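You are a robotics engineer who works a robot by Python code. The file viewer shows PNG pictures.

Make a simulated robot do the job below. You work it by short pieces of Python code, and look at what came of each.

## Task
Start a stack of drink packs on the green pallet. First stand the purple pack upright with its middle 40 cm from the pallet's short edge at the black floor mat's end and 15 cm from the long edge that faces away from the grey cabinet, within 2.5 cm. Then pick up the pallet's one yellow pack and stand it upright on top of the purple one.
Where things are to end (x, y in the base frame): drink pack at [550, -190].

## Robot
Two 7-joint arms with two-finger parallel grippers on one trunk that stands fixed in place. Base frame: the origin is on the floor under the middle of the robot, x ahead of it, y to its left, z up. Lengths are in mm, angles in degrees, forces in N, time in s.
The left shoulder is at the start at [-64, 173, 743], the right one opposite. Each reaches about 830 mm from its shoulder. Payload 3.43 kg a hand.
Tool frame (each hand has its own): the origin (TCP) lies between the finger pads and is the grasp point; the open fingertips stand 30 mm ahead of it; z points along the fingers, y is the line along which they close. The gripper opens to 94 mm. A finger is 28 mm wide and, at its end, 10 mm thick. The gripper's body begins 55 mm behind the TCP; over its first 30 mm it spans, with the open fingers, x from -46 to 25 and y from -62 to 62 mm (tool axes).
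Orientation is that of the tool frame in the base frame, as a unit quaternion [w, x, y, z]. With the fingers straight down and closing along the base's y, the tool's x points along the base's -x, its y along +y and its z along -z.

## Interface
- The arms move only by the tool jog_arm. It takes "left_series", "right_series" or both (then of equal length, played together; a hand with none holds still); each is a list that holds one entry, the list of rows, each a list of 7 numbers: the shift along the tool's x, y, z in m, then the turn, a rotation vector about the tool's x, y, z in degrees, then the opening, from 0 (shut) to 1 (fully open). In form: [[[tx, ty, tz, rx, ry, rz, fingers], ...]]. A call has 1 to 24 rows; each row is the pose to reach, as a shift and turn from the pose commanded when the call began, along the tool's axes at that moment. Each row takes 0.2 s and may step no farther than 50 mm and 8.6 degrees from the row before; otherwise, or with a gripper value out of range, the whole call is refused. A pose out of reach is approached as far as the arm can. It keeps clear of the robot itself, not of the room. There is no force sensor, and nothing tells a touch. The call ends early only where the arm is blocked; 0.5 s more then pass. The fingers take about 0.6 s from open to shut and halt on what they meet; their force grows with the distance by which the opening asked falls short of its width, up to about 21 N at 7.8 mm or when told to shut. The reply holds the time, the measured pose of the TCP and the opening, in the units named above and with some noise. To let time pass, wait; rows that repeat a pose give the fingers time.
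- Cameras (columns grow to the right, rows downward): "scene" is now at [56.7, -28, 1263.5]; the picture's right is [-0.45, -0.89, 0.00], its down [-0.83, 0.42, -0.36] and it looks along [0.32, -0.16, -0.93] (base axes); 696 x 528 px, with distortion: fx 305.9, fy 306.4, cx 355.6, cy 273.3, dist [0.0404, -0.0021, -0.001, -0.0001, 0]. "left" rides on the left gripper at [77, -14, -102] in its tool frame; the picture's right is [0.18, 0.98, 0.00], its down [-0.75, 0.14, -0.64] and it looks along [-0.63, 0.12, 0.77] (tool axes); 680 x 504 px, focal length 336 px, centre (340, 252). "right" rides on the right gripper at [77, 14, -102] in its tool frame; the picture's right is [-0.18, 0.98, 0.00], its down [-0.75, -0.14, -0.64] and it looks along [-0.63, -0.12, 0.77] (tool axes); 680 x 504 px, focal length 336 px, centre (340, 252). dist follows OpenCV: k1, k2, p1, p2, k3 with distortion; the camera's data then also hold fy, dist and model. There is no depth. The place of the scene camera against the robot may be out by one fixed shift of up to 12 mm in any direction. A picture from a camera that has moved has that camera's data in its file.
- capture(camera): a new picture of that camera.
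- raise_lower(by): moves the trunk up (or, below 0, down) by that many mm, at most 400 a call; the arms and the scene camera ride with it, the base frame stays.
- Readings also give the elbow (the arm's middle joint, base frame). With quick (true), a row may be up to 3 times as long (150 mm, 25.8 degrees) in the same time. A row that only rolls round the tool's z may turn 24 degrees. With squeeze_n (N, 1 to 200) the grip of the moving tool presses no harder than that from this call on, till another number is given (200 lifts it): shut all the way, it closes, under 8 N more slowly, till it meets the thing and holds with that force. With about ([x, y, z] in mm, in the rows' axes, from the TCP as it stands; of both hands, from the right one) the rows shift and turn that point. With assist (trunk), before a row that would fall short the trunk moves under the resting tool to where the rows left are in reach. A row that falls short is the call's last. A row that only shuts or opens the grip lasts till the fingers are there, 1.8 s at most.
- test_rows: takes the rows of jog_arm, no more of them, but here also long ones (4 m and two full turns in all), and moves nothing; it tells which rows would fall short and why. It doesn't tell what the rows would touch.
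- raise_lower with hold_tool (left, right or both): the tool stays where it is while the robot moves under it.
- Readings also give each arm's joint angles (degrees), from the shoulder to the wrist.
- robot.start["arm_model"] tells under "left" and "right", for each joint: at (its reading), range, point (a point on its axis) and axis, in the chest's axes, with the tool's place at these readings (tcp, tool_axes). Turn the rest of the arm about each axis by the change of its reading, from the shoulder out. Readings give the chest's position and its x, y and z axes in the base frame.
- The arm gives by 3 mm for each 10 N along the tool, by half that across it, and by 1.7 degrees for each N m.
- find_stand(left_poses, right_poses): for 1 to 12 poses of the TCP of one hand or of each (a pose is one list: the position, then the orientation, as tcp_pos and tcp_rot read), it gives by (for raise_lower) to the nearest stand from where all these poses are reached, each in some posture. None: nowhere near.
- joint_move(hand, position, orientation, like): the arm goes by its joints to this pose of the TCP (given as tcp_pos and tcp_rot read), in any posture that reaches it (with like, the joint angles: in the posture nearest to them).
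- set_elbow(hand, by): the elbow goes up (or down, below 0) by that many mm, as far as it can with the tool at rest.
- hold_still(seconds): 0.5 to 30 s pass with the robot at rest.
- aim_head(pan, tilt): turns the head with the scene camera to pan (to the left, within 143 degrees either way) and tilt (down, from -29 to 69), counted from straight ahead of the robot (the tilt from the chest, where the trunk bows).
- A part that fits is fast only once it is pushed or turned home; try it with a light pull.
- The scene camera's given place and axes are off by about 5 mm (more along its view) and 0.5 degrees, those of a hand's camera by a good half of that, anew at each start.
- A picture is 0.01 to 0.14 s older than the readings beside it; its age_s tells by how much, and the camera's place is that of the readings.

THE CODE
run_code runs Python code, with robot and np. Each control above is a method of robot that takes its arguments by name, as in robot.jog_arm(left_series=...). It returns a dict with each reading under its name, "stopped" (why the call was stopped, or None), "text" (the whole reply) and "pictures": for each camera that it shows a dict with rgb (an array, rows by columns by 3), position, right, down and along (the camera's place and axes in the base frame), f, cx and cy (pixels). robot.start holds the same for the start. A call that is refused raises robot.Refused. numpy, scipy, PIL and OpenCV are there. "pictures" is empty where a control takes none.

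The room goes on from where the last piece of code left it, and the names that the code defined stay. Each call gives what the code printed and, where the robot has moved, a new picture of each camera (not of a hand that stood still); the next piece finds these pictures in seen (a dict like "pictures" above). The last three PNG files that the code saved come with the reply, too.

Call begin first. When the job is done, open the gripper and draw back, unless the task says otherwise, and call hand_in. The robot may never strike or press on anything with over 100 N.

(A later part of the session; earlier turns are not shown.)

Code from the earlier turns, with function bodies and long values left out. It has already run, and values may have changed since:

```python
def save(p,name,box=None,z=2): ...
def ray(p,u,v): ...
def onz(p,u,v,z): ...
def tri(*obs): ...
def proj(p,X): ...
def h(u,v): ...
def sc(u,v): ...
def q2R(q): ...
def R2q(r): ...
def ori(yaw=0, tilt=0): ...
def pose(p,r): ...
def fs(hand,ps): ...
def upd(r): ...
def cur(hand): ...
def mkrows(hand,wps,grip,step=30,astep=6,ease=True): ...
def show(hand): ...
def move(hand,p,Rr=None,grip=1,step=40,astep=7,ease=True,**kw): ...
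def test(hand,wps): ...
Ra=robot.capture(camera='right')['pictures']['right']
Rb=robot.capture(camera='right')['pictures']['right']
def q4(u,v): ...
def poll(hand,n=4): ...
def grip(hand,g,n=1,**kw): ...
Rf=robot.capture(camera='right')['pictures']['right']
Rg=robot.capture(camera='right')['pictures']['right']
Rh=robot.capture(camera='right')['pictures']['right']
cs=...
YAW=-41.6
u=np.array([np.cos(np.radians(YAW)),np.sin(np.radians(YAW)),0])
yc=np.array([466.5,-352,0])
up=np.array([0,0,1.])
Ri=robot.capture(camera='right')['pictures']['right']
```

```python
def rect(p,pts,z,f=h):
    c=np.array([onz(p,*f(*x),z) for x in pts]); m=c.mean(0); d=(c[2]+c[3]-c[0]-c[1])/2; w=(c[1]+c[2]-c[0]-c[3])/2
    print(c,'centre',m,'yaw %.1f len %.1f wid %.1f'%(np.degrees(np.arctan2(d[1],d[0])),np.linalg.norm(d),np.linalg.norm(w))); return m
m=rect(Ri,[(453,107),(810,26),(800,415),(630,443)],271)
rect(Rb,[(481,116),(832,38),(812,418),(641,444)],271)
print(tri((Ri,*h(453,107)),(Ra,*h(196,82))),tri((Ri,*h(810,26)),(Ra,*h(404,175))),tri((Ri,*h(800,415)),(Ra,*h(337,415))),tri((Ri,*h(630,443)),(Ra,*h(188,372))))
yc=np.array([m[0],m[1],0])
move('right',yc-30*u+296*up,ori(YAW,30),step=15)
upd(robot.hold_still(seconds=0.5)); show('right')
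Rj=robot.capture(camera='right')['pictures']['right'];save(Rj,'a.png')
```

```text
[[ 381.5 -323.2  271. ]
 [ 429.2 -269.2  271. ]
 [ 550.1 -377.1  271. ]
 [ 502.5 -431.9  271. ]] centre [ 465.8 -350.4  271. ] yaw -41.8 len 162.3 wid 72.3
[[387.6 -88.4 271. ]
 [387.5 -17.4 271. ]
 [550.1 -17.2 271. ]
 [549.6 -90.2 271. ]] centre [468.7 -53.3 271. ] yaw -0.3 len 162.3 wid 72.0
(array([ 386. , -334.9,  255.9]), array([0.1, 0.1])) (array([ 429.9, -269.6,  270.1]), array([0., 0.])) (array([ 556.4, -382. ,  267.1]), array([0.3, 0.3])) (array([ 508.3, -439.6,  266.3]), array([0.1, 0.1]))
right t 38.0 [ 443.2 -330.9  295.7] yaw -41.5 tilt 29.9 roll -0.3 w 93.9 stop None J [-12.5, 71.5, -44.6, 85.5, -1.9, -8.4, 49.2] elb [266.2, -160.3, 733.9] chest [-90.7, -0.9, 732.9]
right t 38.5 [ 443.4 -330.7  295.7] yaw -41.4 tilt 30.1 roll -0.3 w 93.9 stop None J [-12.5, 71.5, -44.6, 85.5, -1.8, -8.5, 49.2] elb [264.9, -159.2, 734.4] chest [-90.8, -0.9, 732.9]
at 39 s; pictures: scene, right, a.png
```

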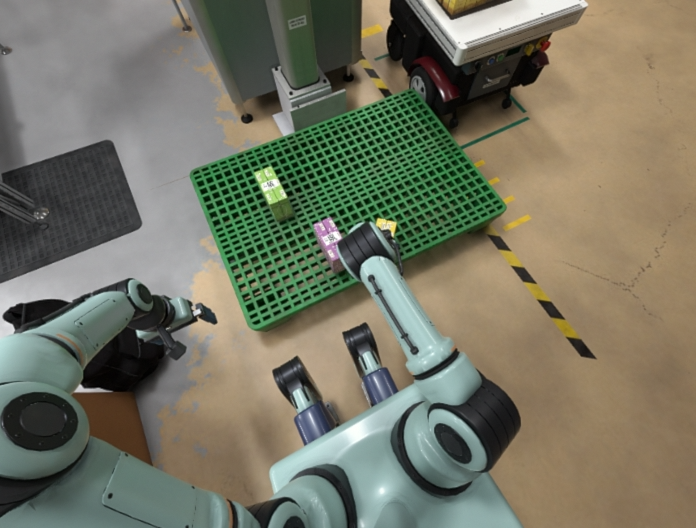

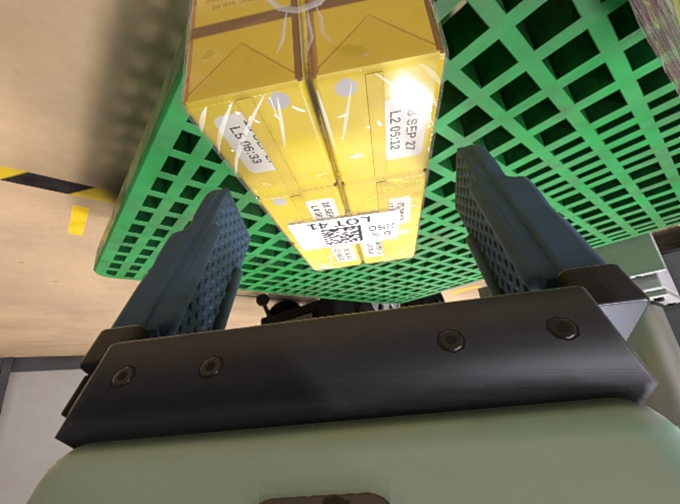

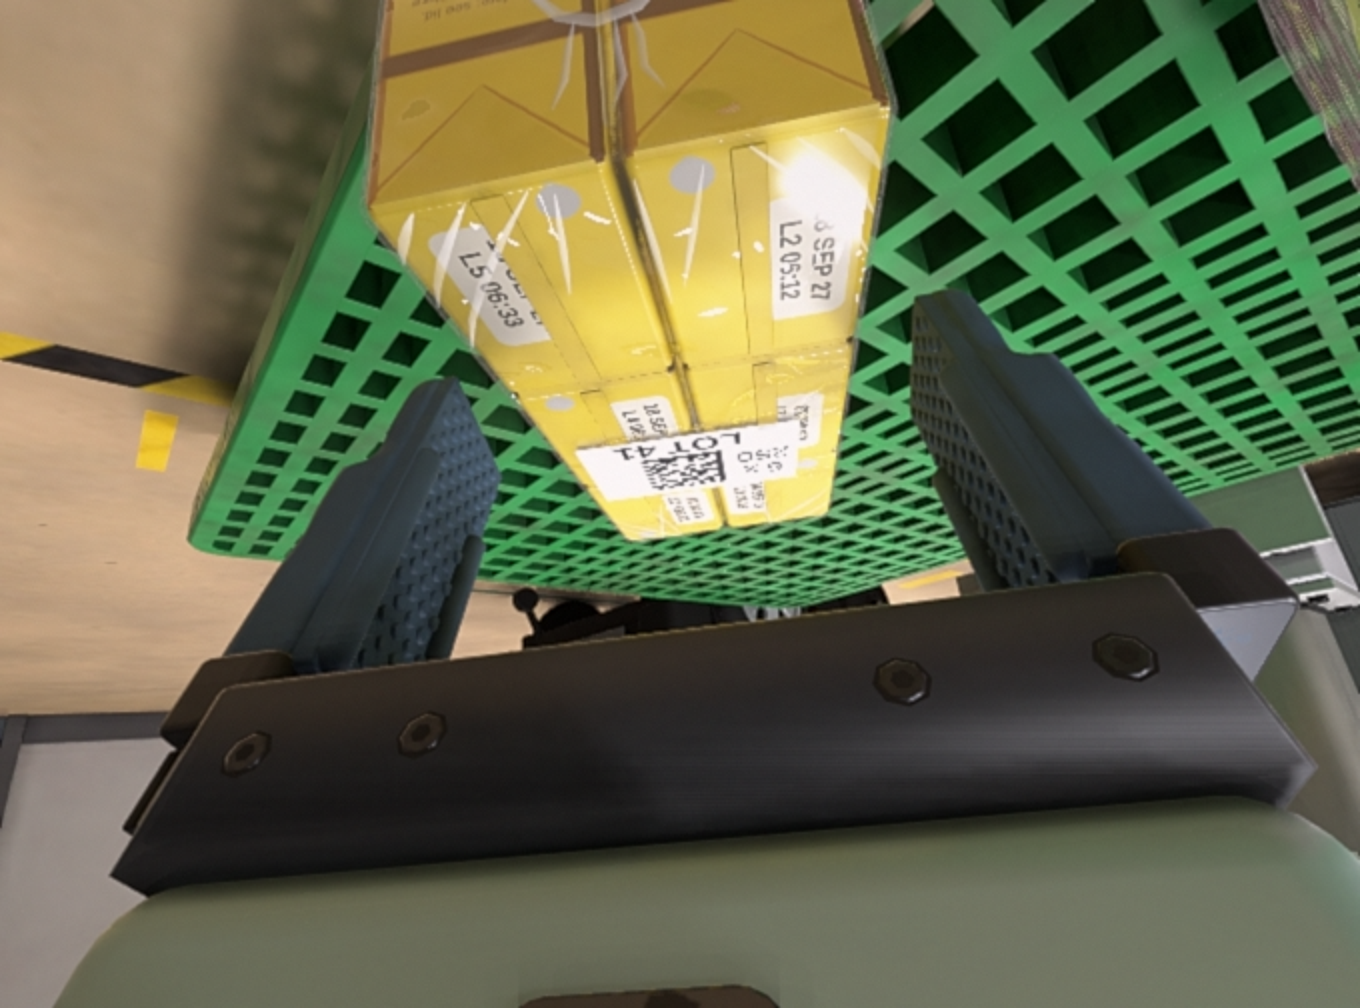

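```python
move('right',yc-1*u+245*up,ori(YAW,30),step=12)
upd(robot.hold_still(seconds=0.5)); show('right')
grip('right',0,4)
upd(robot.hold_still(seconds=0.5)); show('right'); gy=cur('right')
Rk=robot.capture(camera='right')['pictures']['right'];save(Rk,'a.png',None,1)
move('right',gy[0]+20*up,ori(YAW,30),grip=0,step=6)
upd(robot.hold_still(seconds=0.5)); show('right')
```

```text
right t 40.5 [ 465.8 -349.1  244.3] yaw -41.4 tilt 30.4 roll 0.3 w 93.9 stop None J [-4.2, 79.8, -42.2, 69.2, -1.6, -4.3, 48.9] elb [260.1, -184.4, 676.2] chest [-90.7, -0.9, 732.9]
right t 41.0 [ 465.6 -349.3  244.1] yaw -41.4 tilt 30.4 roll 0.3 w 93.9 stop None J [-4.2, 79.8, -42.2, 69.2, -1.6, -4.3, 48.9] elb [260.1, -184.4, 676.2] chest [-90.8, -0.9, 732.9]
right t 42.2 [ 464.  -350.9  245. ] yaw -41.6 tilt 30.3 roll 0.2 w 79.2 stop None J [-4.2, 79.9, -42.3, 69.2, -1.5, -4.2, 49.0] elb [260.1, -184.4, 676.2] chest [-90.8, -0.9, 732.9]
right t 42.7 [ 464.  -350.9  245. ] yaw -41.6 tilt 30.3 roll 0.2 w 79.2 stop None J [-4.2, 79.9, -42.3, 69.2, -1.5, -4.2, 49.0] elb [260.1, -184.4, 676.2] chest [-90.8, -0.9, 732.9]
right t 45.0 [ 465.  -349.7  265.1] yaw -41.7 tilt 29.6 roll -0.0 w 79.4 stop None J [-5.3, 75.9, -41.4, 72.8, -2.5, -3.6, 47.8] elb [262.5, -184.5, 694.3] chest [-88.5, -0.8, 732.0]
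right t 45.5 [ 465.  -349.7  265.2] yaw -41.7 tilt 29.6 roll -0.0 w 79.4 stop None J [-5.3, 75.9, -41.4, 72.9, -2.5, -3.6, 47.8] elb [262.5, -184.5, 694.3] chest [-88.5, -0.8, 732.0]
at 46 s; pictures: scene, right, a.png
```

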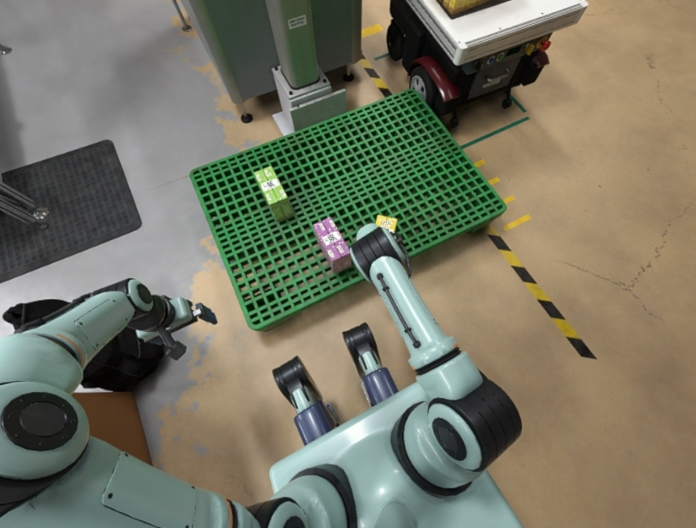

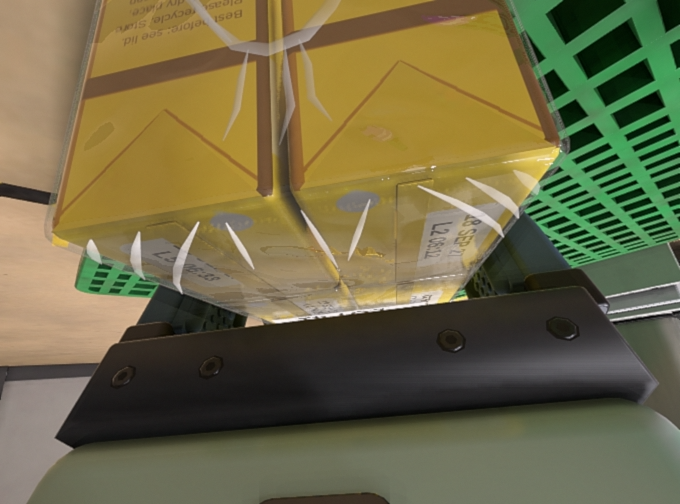

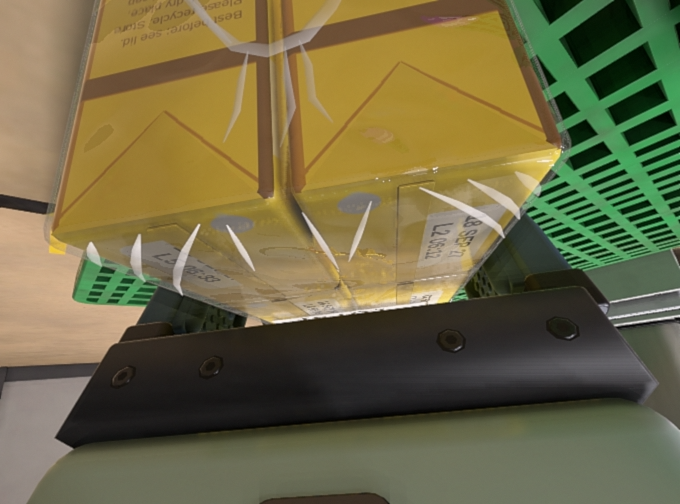

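```python
move('right',(465,-350,420),ori(YAW,30),grip=0,step=20)
move('right',(550,-191,415),ori(0,30),grip=0,step=15,astep=3.5)
upd(robot.hold_still(seconds=0.5)); show('right')
test('left',[((440,130,420),ori(-65,35))])
```

```text
right t 48.5 [ 466.7 -349.5  420.8] yaw -41.7 tilt 30.1 roll -0.2 w 79.4 stop None J [-17.4, 52.7, -45.9, 92.9, -5.5, 0.4, 42.7] elb [245.4, -177.4, 838.2] chest [-88.5, -0.9, 732.0]
right t 52.4 [ 547.5 -191.1  413.6] yaw 0.1 tilt 30.0 roll 0.2 w 79.4 stop None J [-9.7, 53.8, -19.4, 79.2, -24.9, 4.3, 20.4] elb [248.9, -195.5, 817.8] chest [-88.4, -0.7, 732.0]
right t 52.9 [ 547.7 -190.8  413.8] yaw -0.0 tilt 30.3 roll 0.0 w 79.4 stop None J [-9.7, 53.7, -19.4, 79.2, -24.9, 4.2, 20.3] elb [248.9, -195.5, 817.8] chest [-88.4, -0.6, 732.0]
every row is in reach
at 53 s; pictures: scene, right
```

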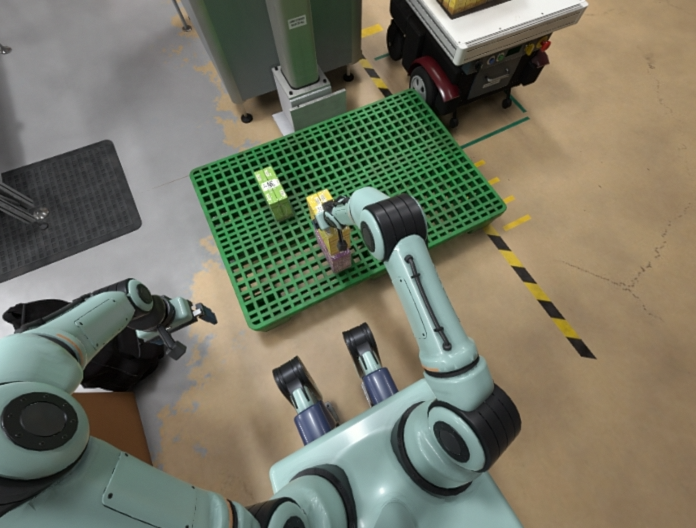

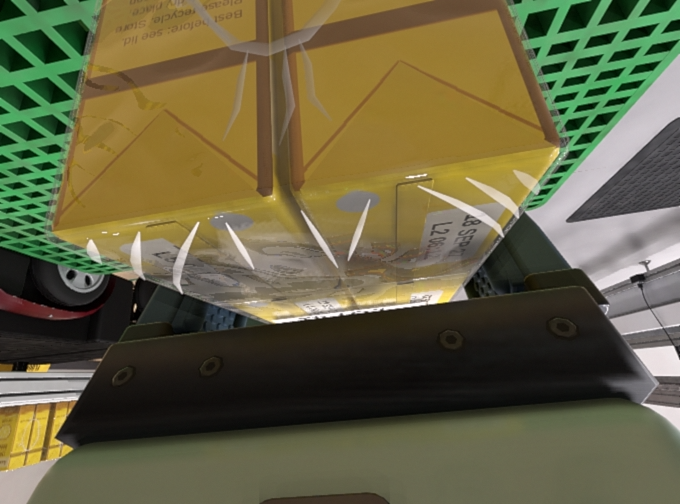

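```python
test('left',[((470,70,380),ori(-70,45))])
move('left',(470,70,380),ori(-70,45),step=35,astep=7)
upd(robot.hold_still(seconds=0.5)); show('left')
Lz=robot.capture(camera='left')['pictures']['left'];save(Lz,'a.png',(200,60,500,320),4)
```

```text
every row is in reach
left t 56.9 [470.2  68.5 380.7] yaw -70.0 tilt 44.8 roll -0.1 w 93.9 stop None J [31.2, 67.1, 42.5, 80.3, -20.8, 22.2, -80.1] elb [218.5, 341.4, 701.9] chest [-88.4, -0.6, 732.1]
left t 57.4 [470.3  68.2 380.7] yaw -70.0 tilt 44.8 roll -0.1 w 93.9 stop None J [31.2, 67.1, 42.5, 80.3, -20.8, 22.2, -80.1] elb [219.0, 334.7, 705.4] chest [-88.4, -0.6, 732.0]
at 57 s; pictures: scene, left, a.png
```

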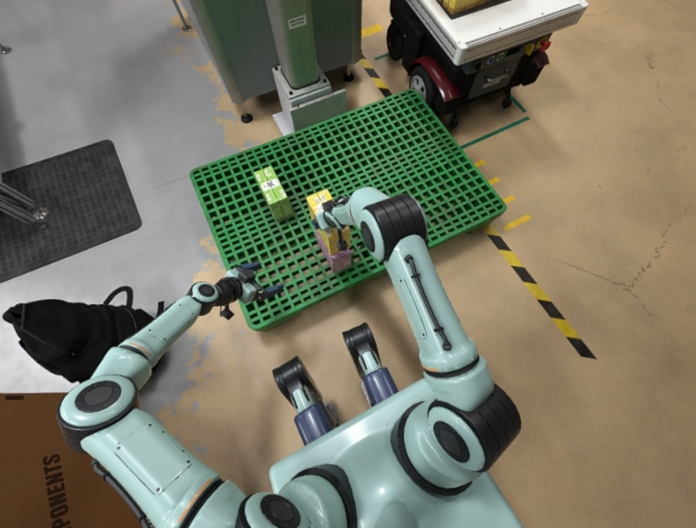

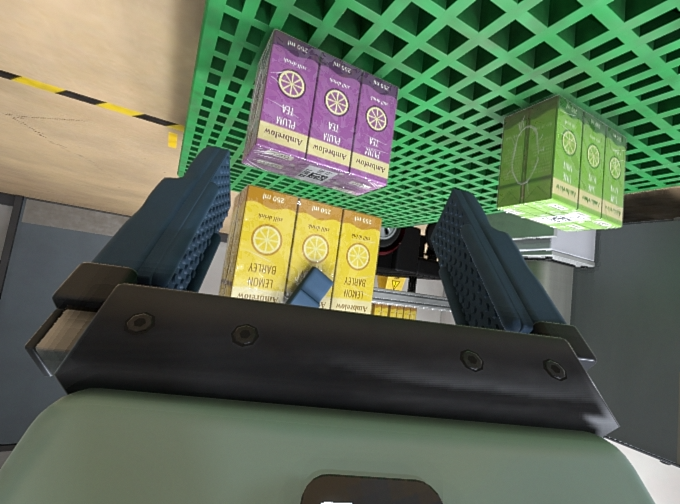

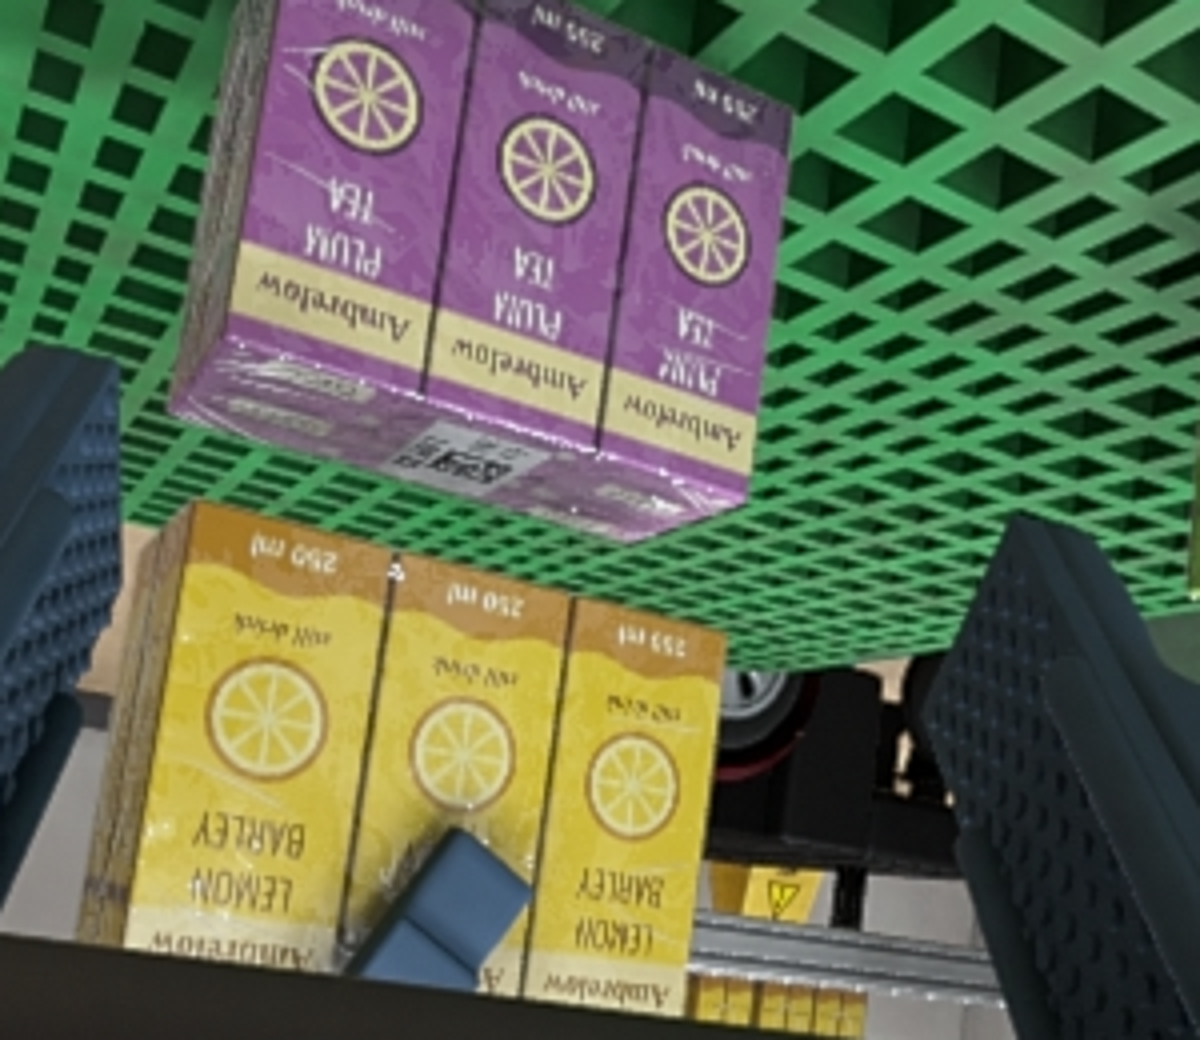

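```python
def ony(p,u_,v_,y):
    o,d=ray(p,u_,v_); return o+d*(y-o[1])/d[1]
def cz(a,b): return (200+a/4-.375,60+b/4-.375)
for n,c in [('p near',(222,336)),('p far',(748,497)),('p s1',(421,398)),('p s2',(597,452)),('y near',(195,502)),('y far',(726,632)),('y s1',(396,551)),('y s2',(575,596))]:
    print(n,ony(Lz,*cz(*c),-154))
move('right',(550,-191,386),ori(0,30),grip=0,step=8)
upd(robot.hold_still(seconds=0.5)); show('right')
Lz=robot.capture(camera='left')['pictures']['left'];save(Lz,'a.png',(200,60,500,320),4)
Sz=robot.capture(camera='scene')['pictures']['scene'];save(Sz,'b.png',(280,170,400,290),8)
```

```text
p near [ 471.9 -154.   266.7]
p far [ 634.4 -154.   266. ]
p s1 [ 526.2 -154.   266.8]
p s2 [ 581.1 -154.   266.6]
y near [ 472. -154.  310.]
y far [ 632.5 -154.   308.9]
y s1 [ 525.6 -154.   309.6]
y s2 [ 580.3 -154.   309.5]
right t 59.0 [ 550.3 -190.7  387.6] yaw 0.1 tilt 29.9 roll 0.2 w 79.4 stop None J [-8.1, 57.8, -18.9, 75.9, -24.6, 3.4, 20.3] elb [257.9, -198.0, 795.9] chest [-88.4, -0.6, 732.1]
right t 59.5 [ 550.1 -190.8  387.4] yaw 0.1 tilt 29.8 roll 0.2 w 79.4 stop None J [-8.1, 57.9, -18.9, 75.9, -24.6, 3.4, 20.3] elb [257.9, -198.0, 795.9] chest [-88.4, -0.6, 732.0]
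at 59 s; pictures: scene, right, a.png, b.png
```

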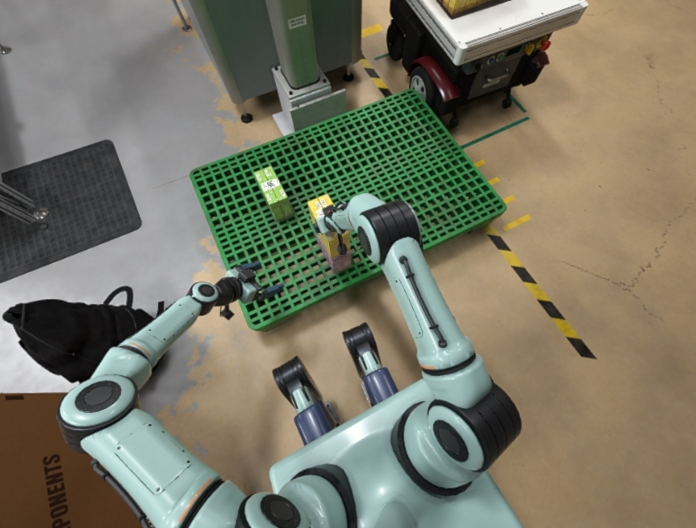

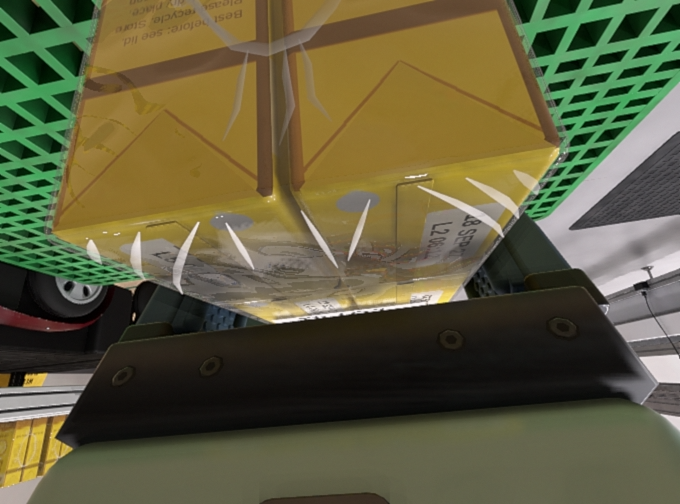

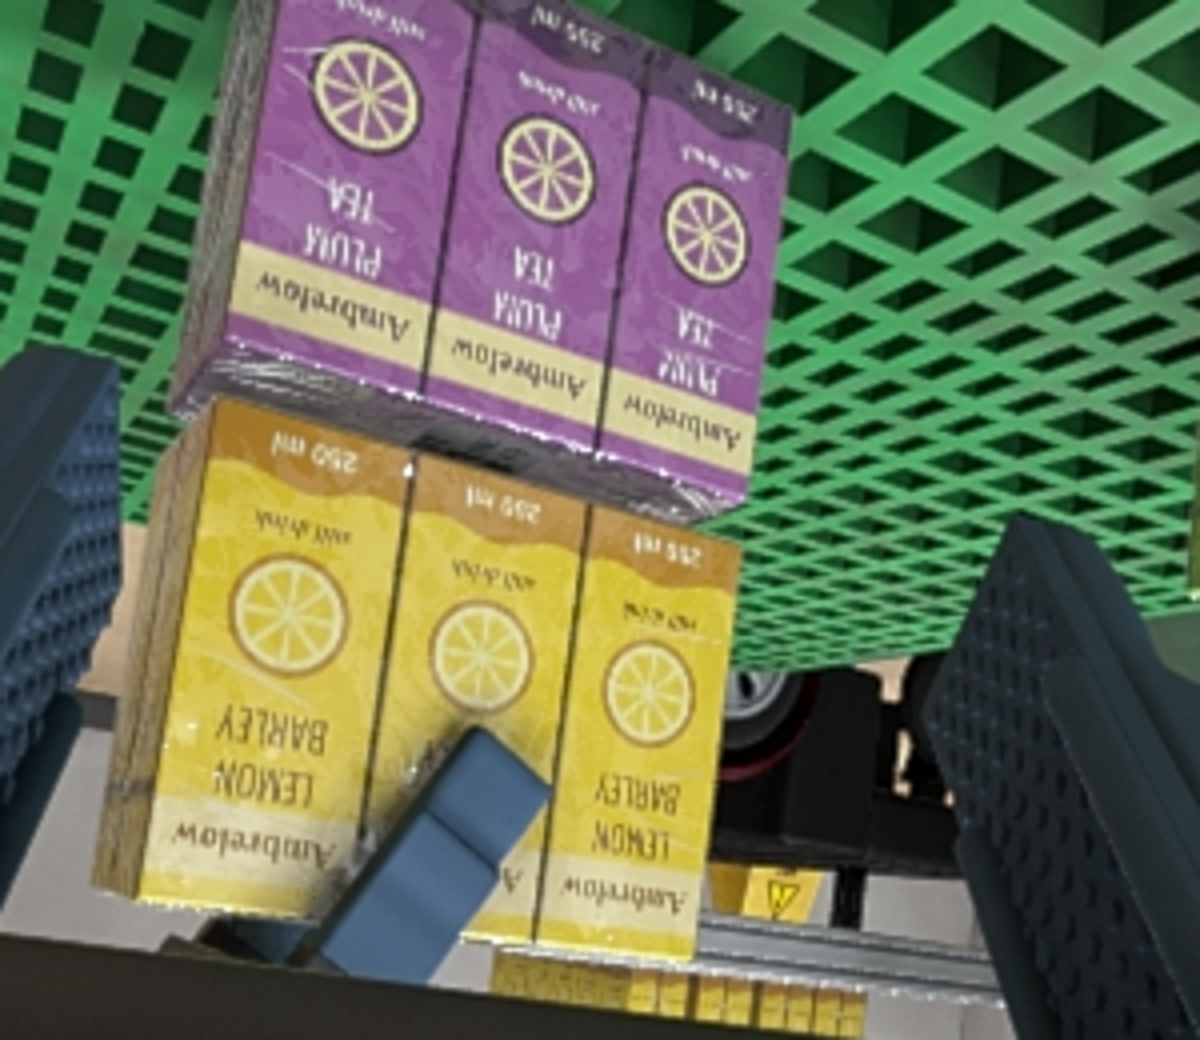

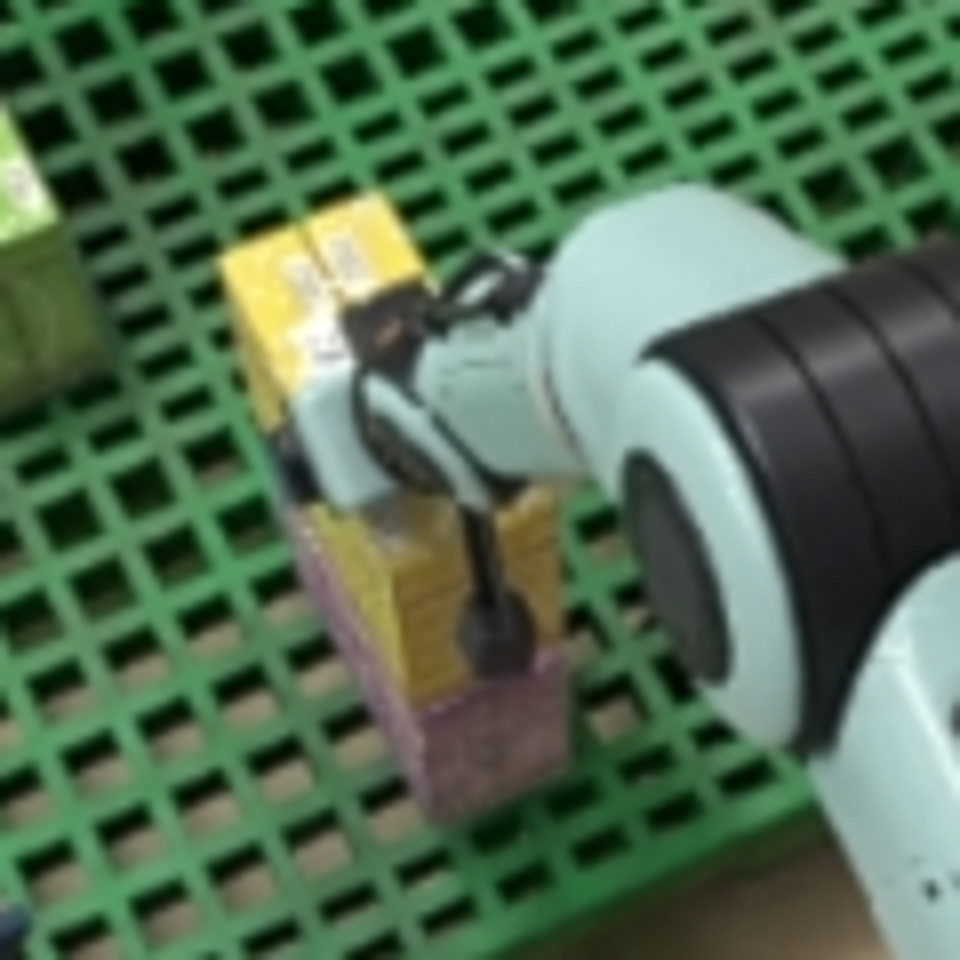

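```python
for n,c in [('y near',(217,398)),('y far',(742,544)),('y s1',(415,453)),('y s2',(590,503))]:
    print(n,ony(Lz,*cz(*c),-154))
move('right',(550,-190.8,375),ori(0,30),grip=0,step=4)
upd(robot.hold_still(seconds=0.5)); show('right')
Lz=robot.capture(camera='left')['pictures']['left'];save(Lz,'a.png',(200,60,500,320),4)
```

```text
y near [ 473.3 -154.   282.7]
y far [ 634.5 -154.   280.9]
y s1 [ 526.9 -154.   282.1]
y s2 [ 581.2 -154.   281.9]
right t 61.1 [ 551.3 -191.2  374.6] yaw -0.0 tilt 30.0 roll -0.1 w 79.4 stop None J [-7.8, 59.8, -19.4, 74.7, -24.4, 2.3, 20.5] elb [259.2, -192.7, 787.4] chest [-88.4, -0.6, 732.0]
right t 61.6 [ 551.2 -191.3  374.6] yaw -0.0 tilt 30.0 roll -0.1 w 79.4 stop None J [-7.8, 59.8, -19.4, 74.7, -24.4, 2.3, 20.5] elb [260.6, -190.7, 785.5] chest [-88.4, -0.6, 732.0]
at 62 s; pictures: scene, right, a.png
```

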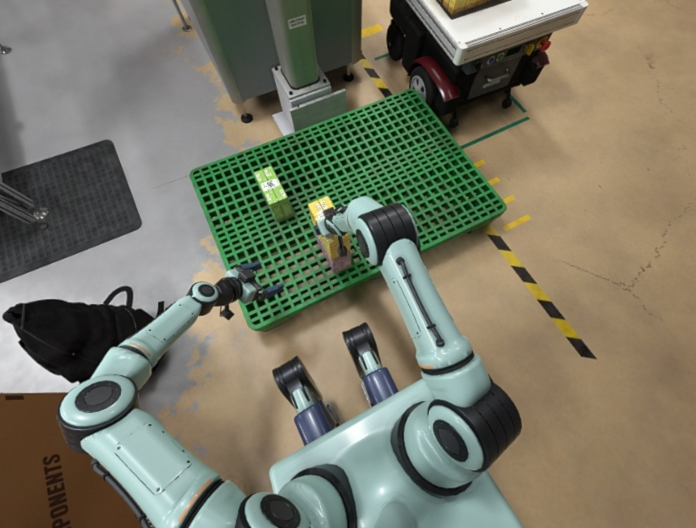

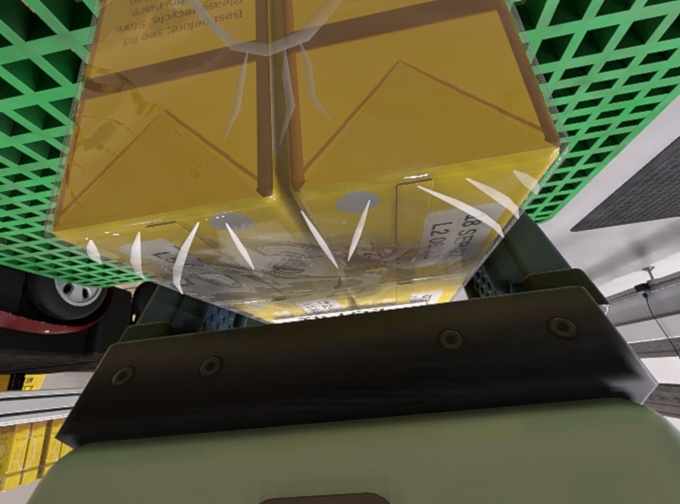

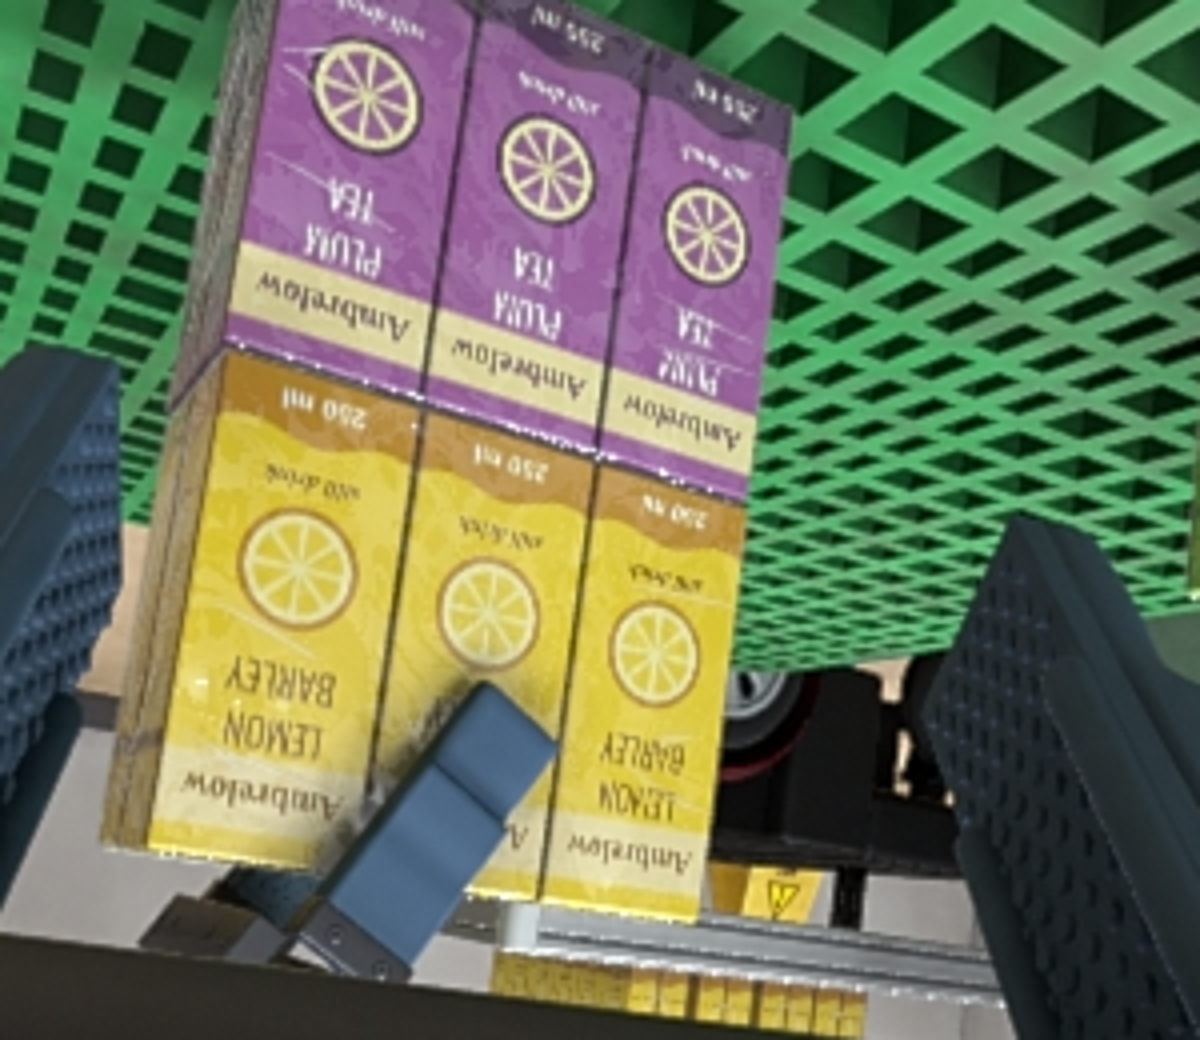

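```python
p,Rr=cur('right')
move('right',p-2*up,Rr,grip=0,step=2)
upd(robot.hold_still(seconds=0.5)); show('right')
L1=robot.capture(camera='left')['pictures']['left'];save(L1,'a.png',(200,60,500,320),3)
grip('right',1,3)
upd(robot.hold_still(seconds=0.5)); show('right')
L1=robot.capture(camera='left')['pictures']['left'];save(L1,'b.png',(200,60,500,320),3)
```

```text
right t 62.2 [ 551.8 -191.4  374.6] yaw -0.0 tilt 30.1 roll -0.1 w 79.4 stop None J [-7.7, 59.8, -19.2, 74.4, -24.4, 2.4, 20.4] elb [258.1, -194.4, 784.1] chest [-88.5, -0.6, 732.0]
right t 62.7 [ 551.4 -190.9  373.7] yaw -0.1 tilt 30.1 roll -0.1 w 79.4 stop None J [-7.7, 59.9, -19.3, 74.4, -24.4, 2.4, 20.4] elb [258.1, -194.4, 784.1] chest [-88.6, -0.6, 732.0]
right t 64.3 [ 549.4 -191.3  372.6] yaw -0.0 tilt 30.1 roll -0.1 w 93.9 stop None J [-7.6, 60.1, -19.3, 74.4, -24.3, 2.2, 20.4] elb [260.3, -191.8, 784.7] chest [-89.2, -0.3, 732.2]
right t 64.8 [ 549.3 -191.3  372.6] yaw -0.0 tilt 30.1 roll -0.1 w 93.9 stop None J [-7.6, 60.1, -19.3, 74.4, -24.3, 2.2, 20.4] elb [256.7, -193.6, 782.8] chest [-89.2, -0.3, 732.2]
at 65 s; pictures: scene, right, a.png, b.png
```

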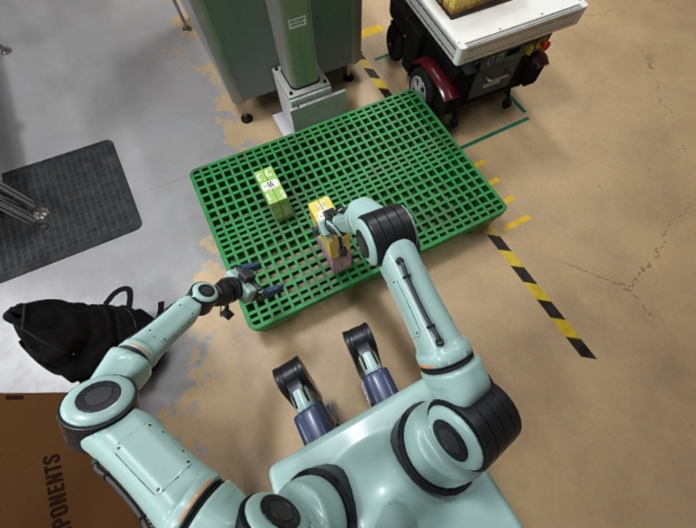

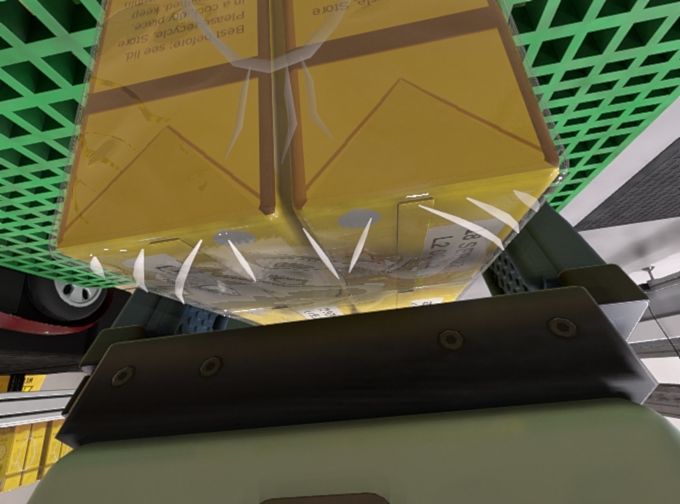

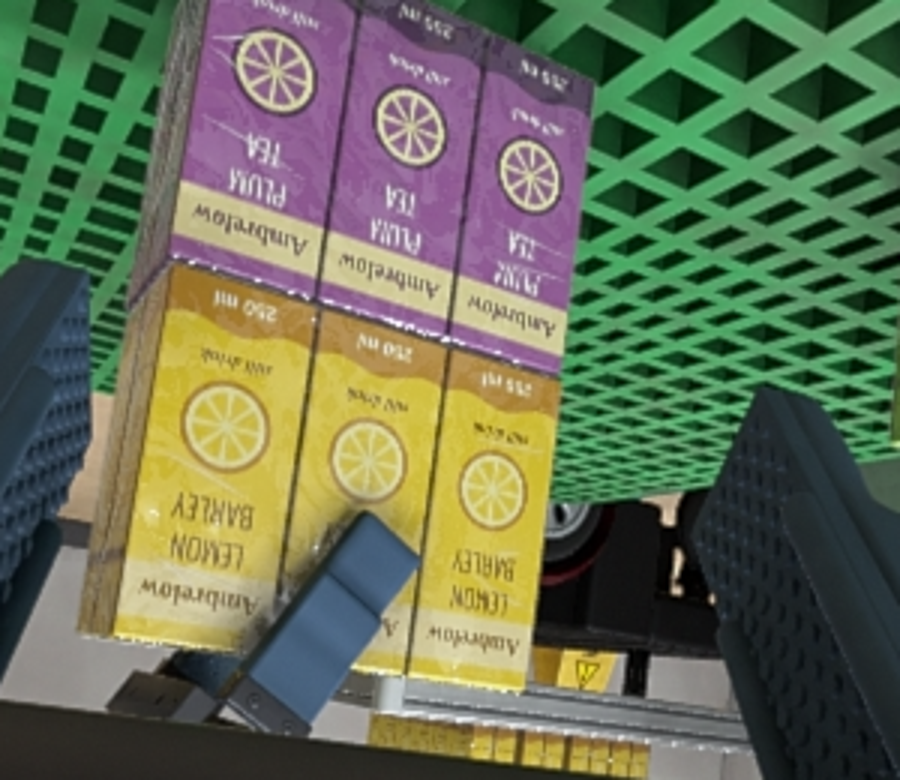

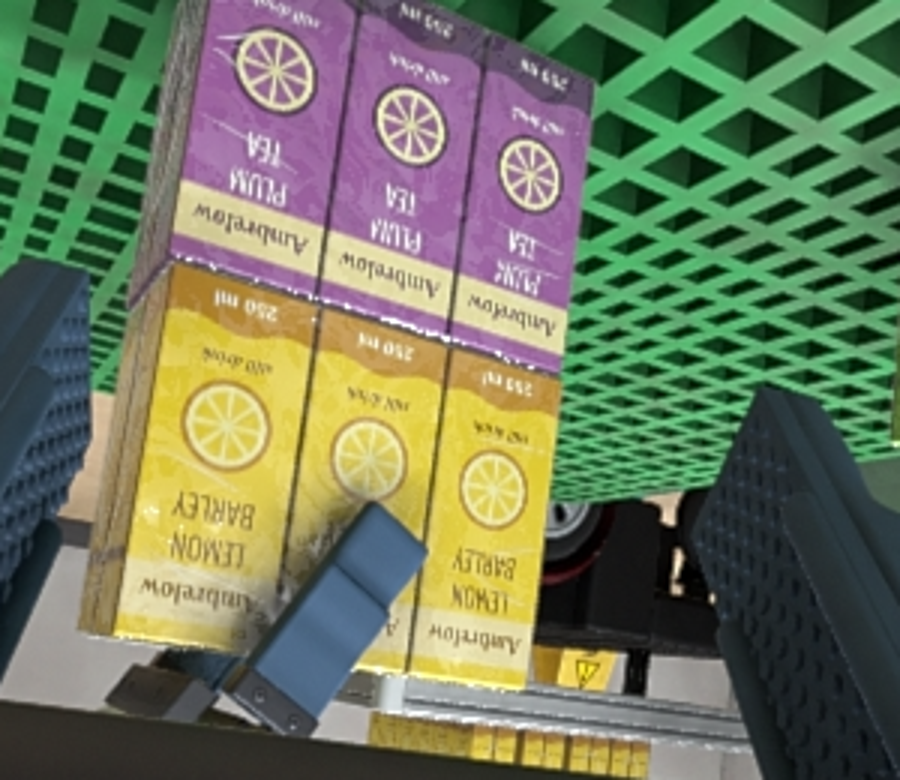

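```python
move('right',(520,-191,428),ori(0,30),step=15)
move('right',(485,-191,490),ori(0,30),step=25)
Rm=robot.capture(camera='right')['pictures']['right']
move('right',(380,-380,560),ori(0,0),step=35)
L3=robot.capture(camera='left')['pictures']['left'];save(L3,'a.png',(200,0,500,320),3)
move('left',(362,230,545),ori(0,0),step=35,astep=7)
upd(robot.hold_still(seconds=2))
Sz=robot.capture(camera='scene')['pictures']['scene'];save(Sz,'b.png',(170,70,510,350),4)
save(Rm,'c.png')
```

```text
right t 66.8 [ 520.8 -191.4  426.9] yaw -0.0 tilt 30.1 roll -0.1 w 93.9 stop None J [-14.3, 49.7, -24.6, 88.7, -23.4, -0.7, 20.9] elb [238.3, -186.8, 845.4] chest [-89.2, -0.3, 732.2]
right t 68.2 [ 484.4 -190.2  489.7] yaw -0.1 tilt 29.8 roll 0.4 w 93.9 stop None J [-22.4, 38.1, -30.2, 101.8, -22.9, -0.6, 20.2] elb [207.5, -192.0, 910.4] chest [-89.2, -0.3, 732.2]
right t 70.6 [ 383.2 -380.4  561.7] yaw 0.5 tilt 0.2 roll -0.2 w 93.9 stop None J [13.7, 21.8, -6.9, 90.0, -14.6, 48.7, -14.7] elb [145.2, -307.3, 939.8] chest [-89.2, -0.3, 732.2]
left t 74.5 [361.1 232.8 543.7] yaw -0.0 tilt 0.3 roll -0.5 w 93.9 stop None J [-19.2, 21.8, -26.1, 107.5, -14.3, 37.4, 3.8] elb [148.9, 240.2, 963.0] chest [-89.2, -0.3, 732.2]
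at 77 s; pictures: scene, right, left, a.png, b.png, c.png
```

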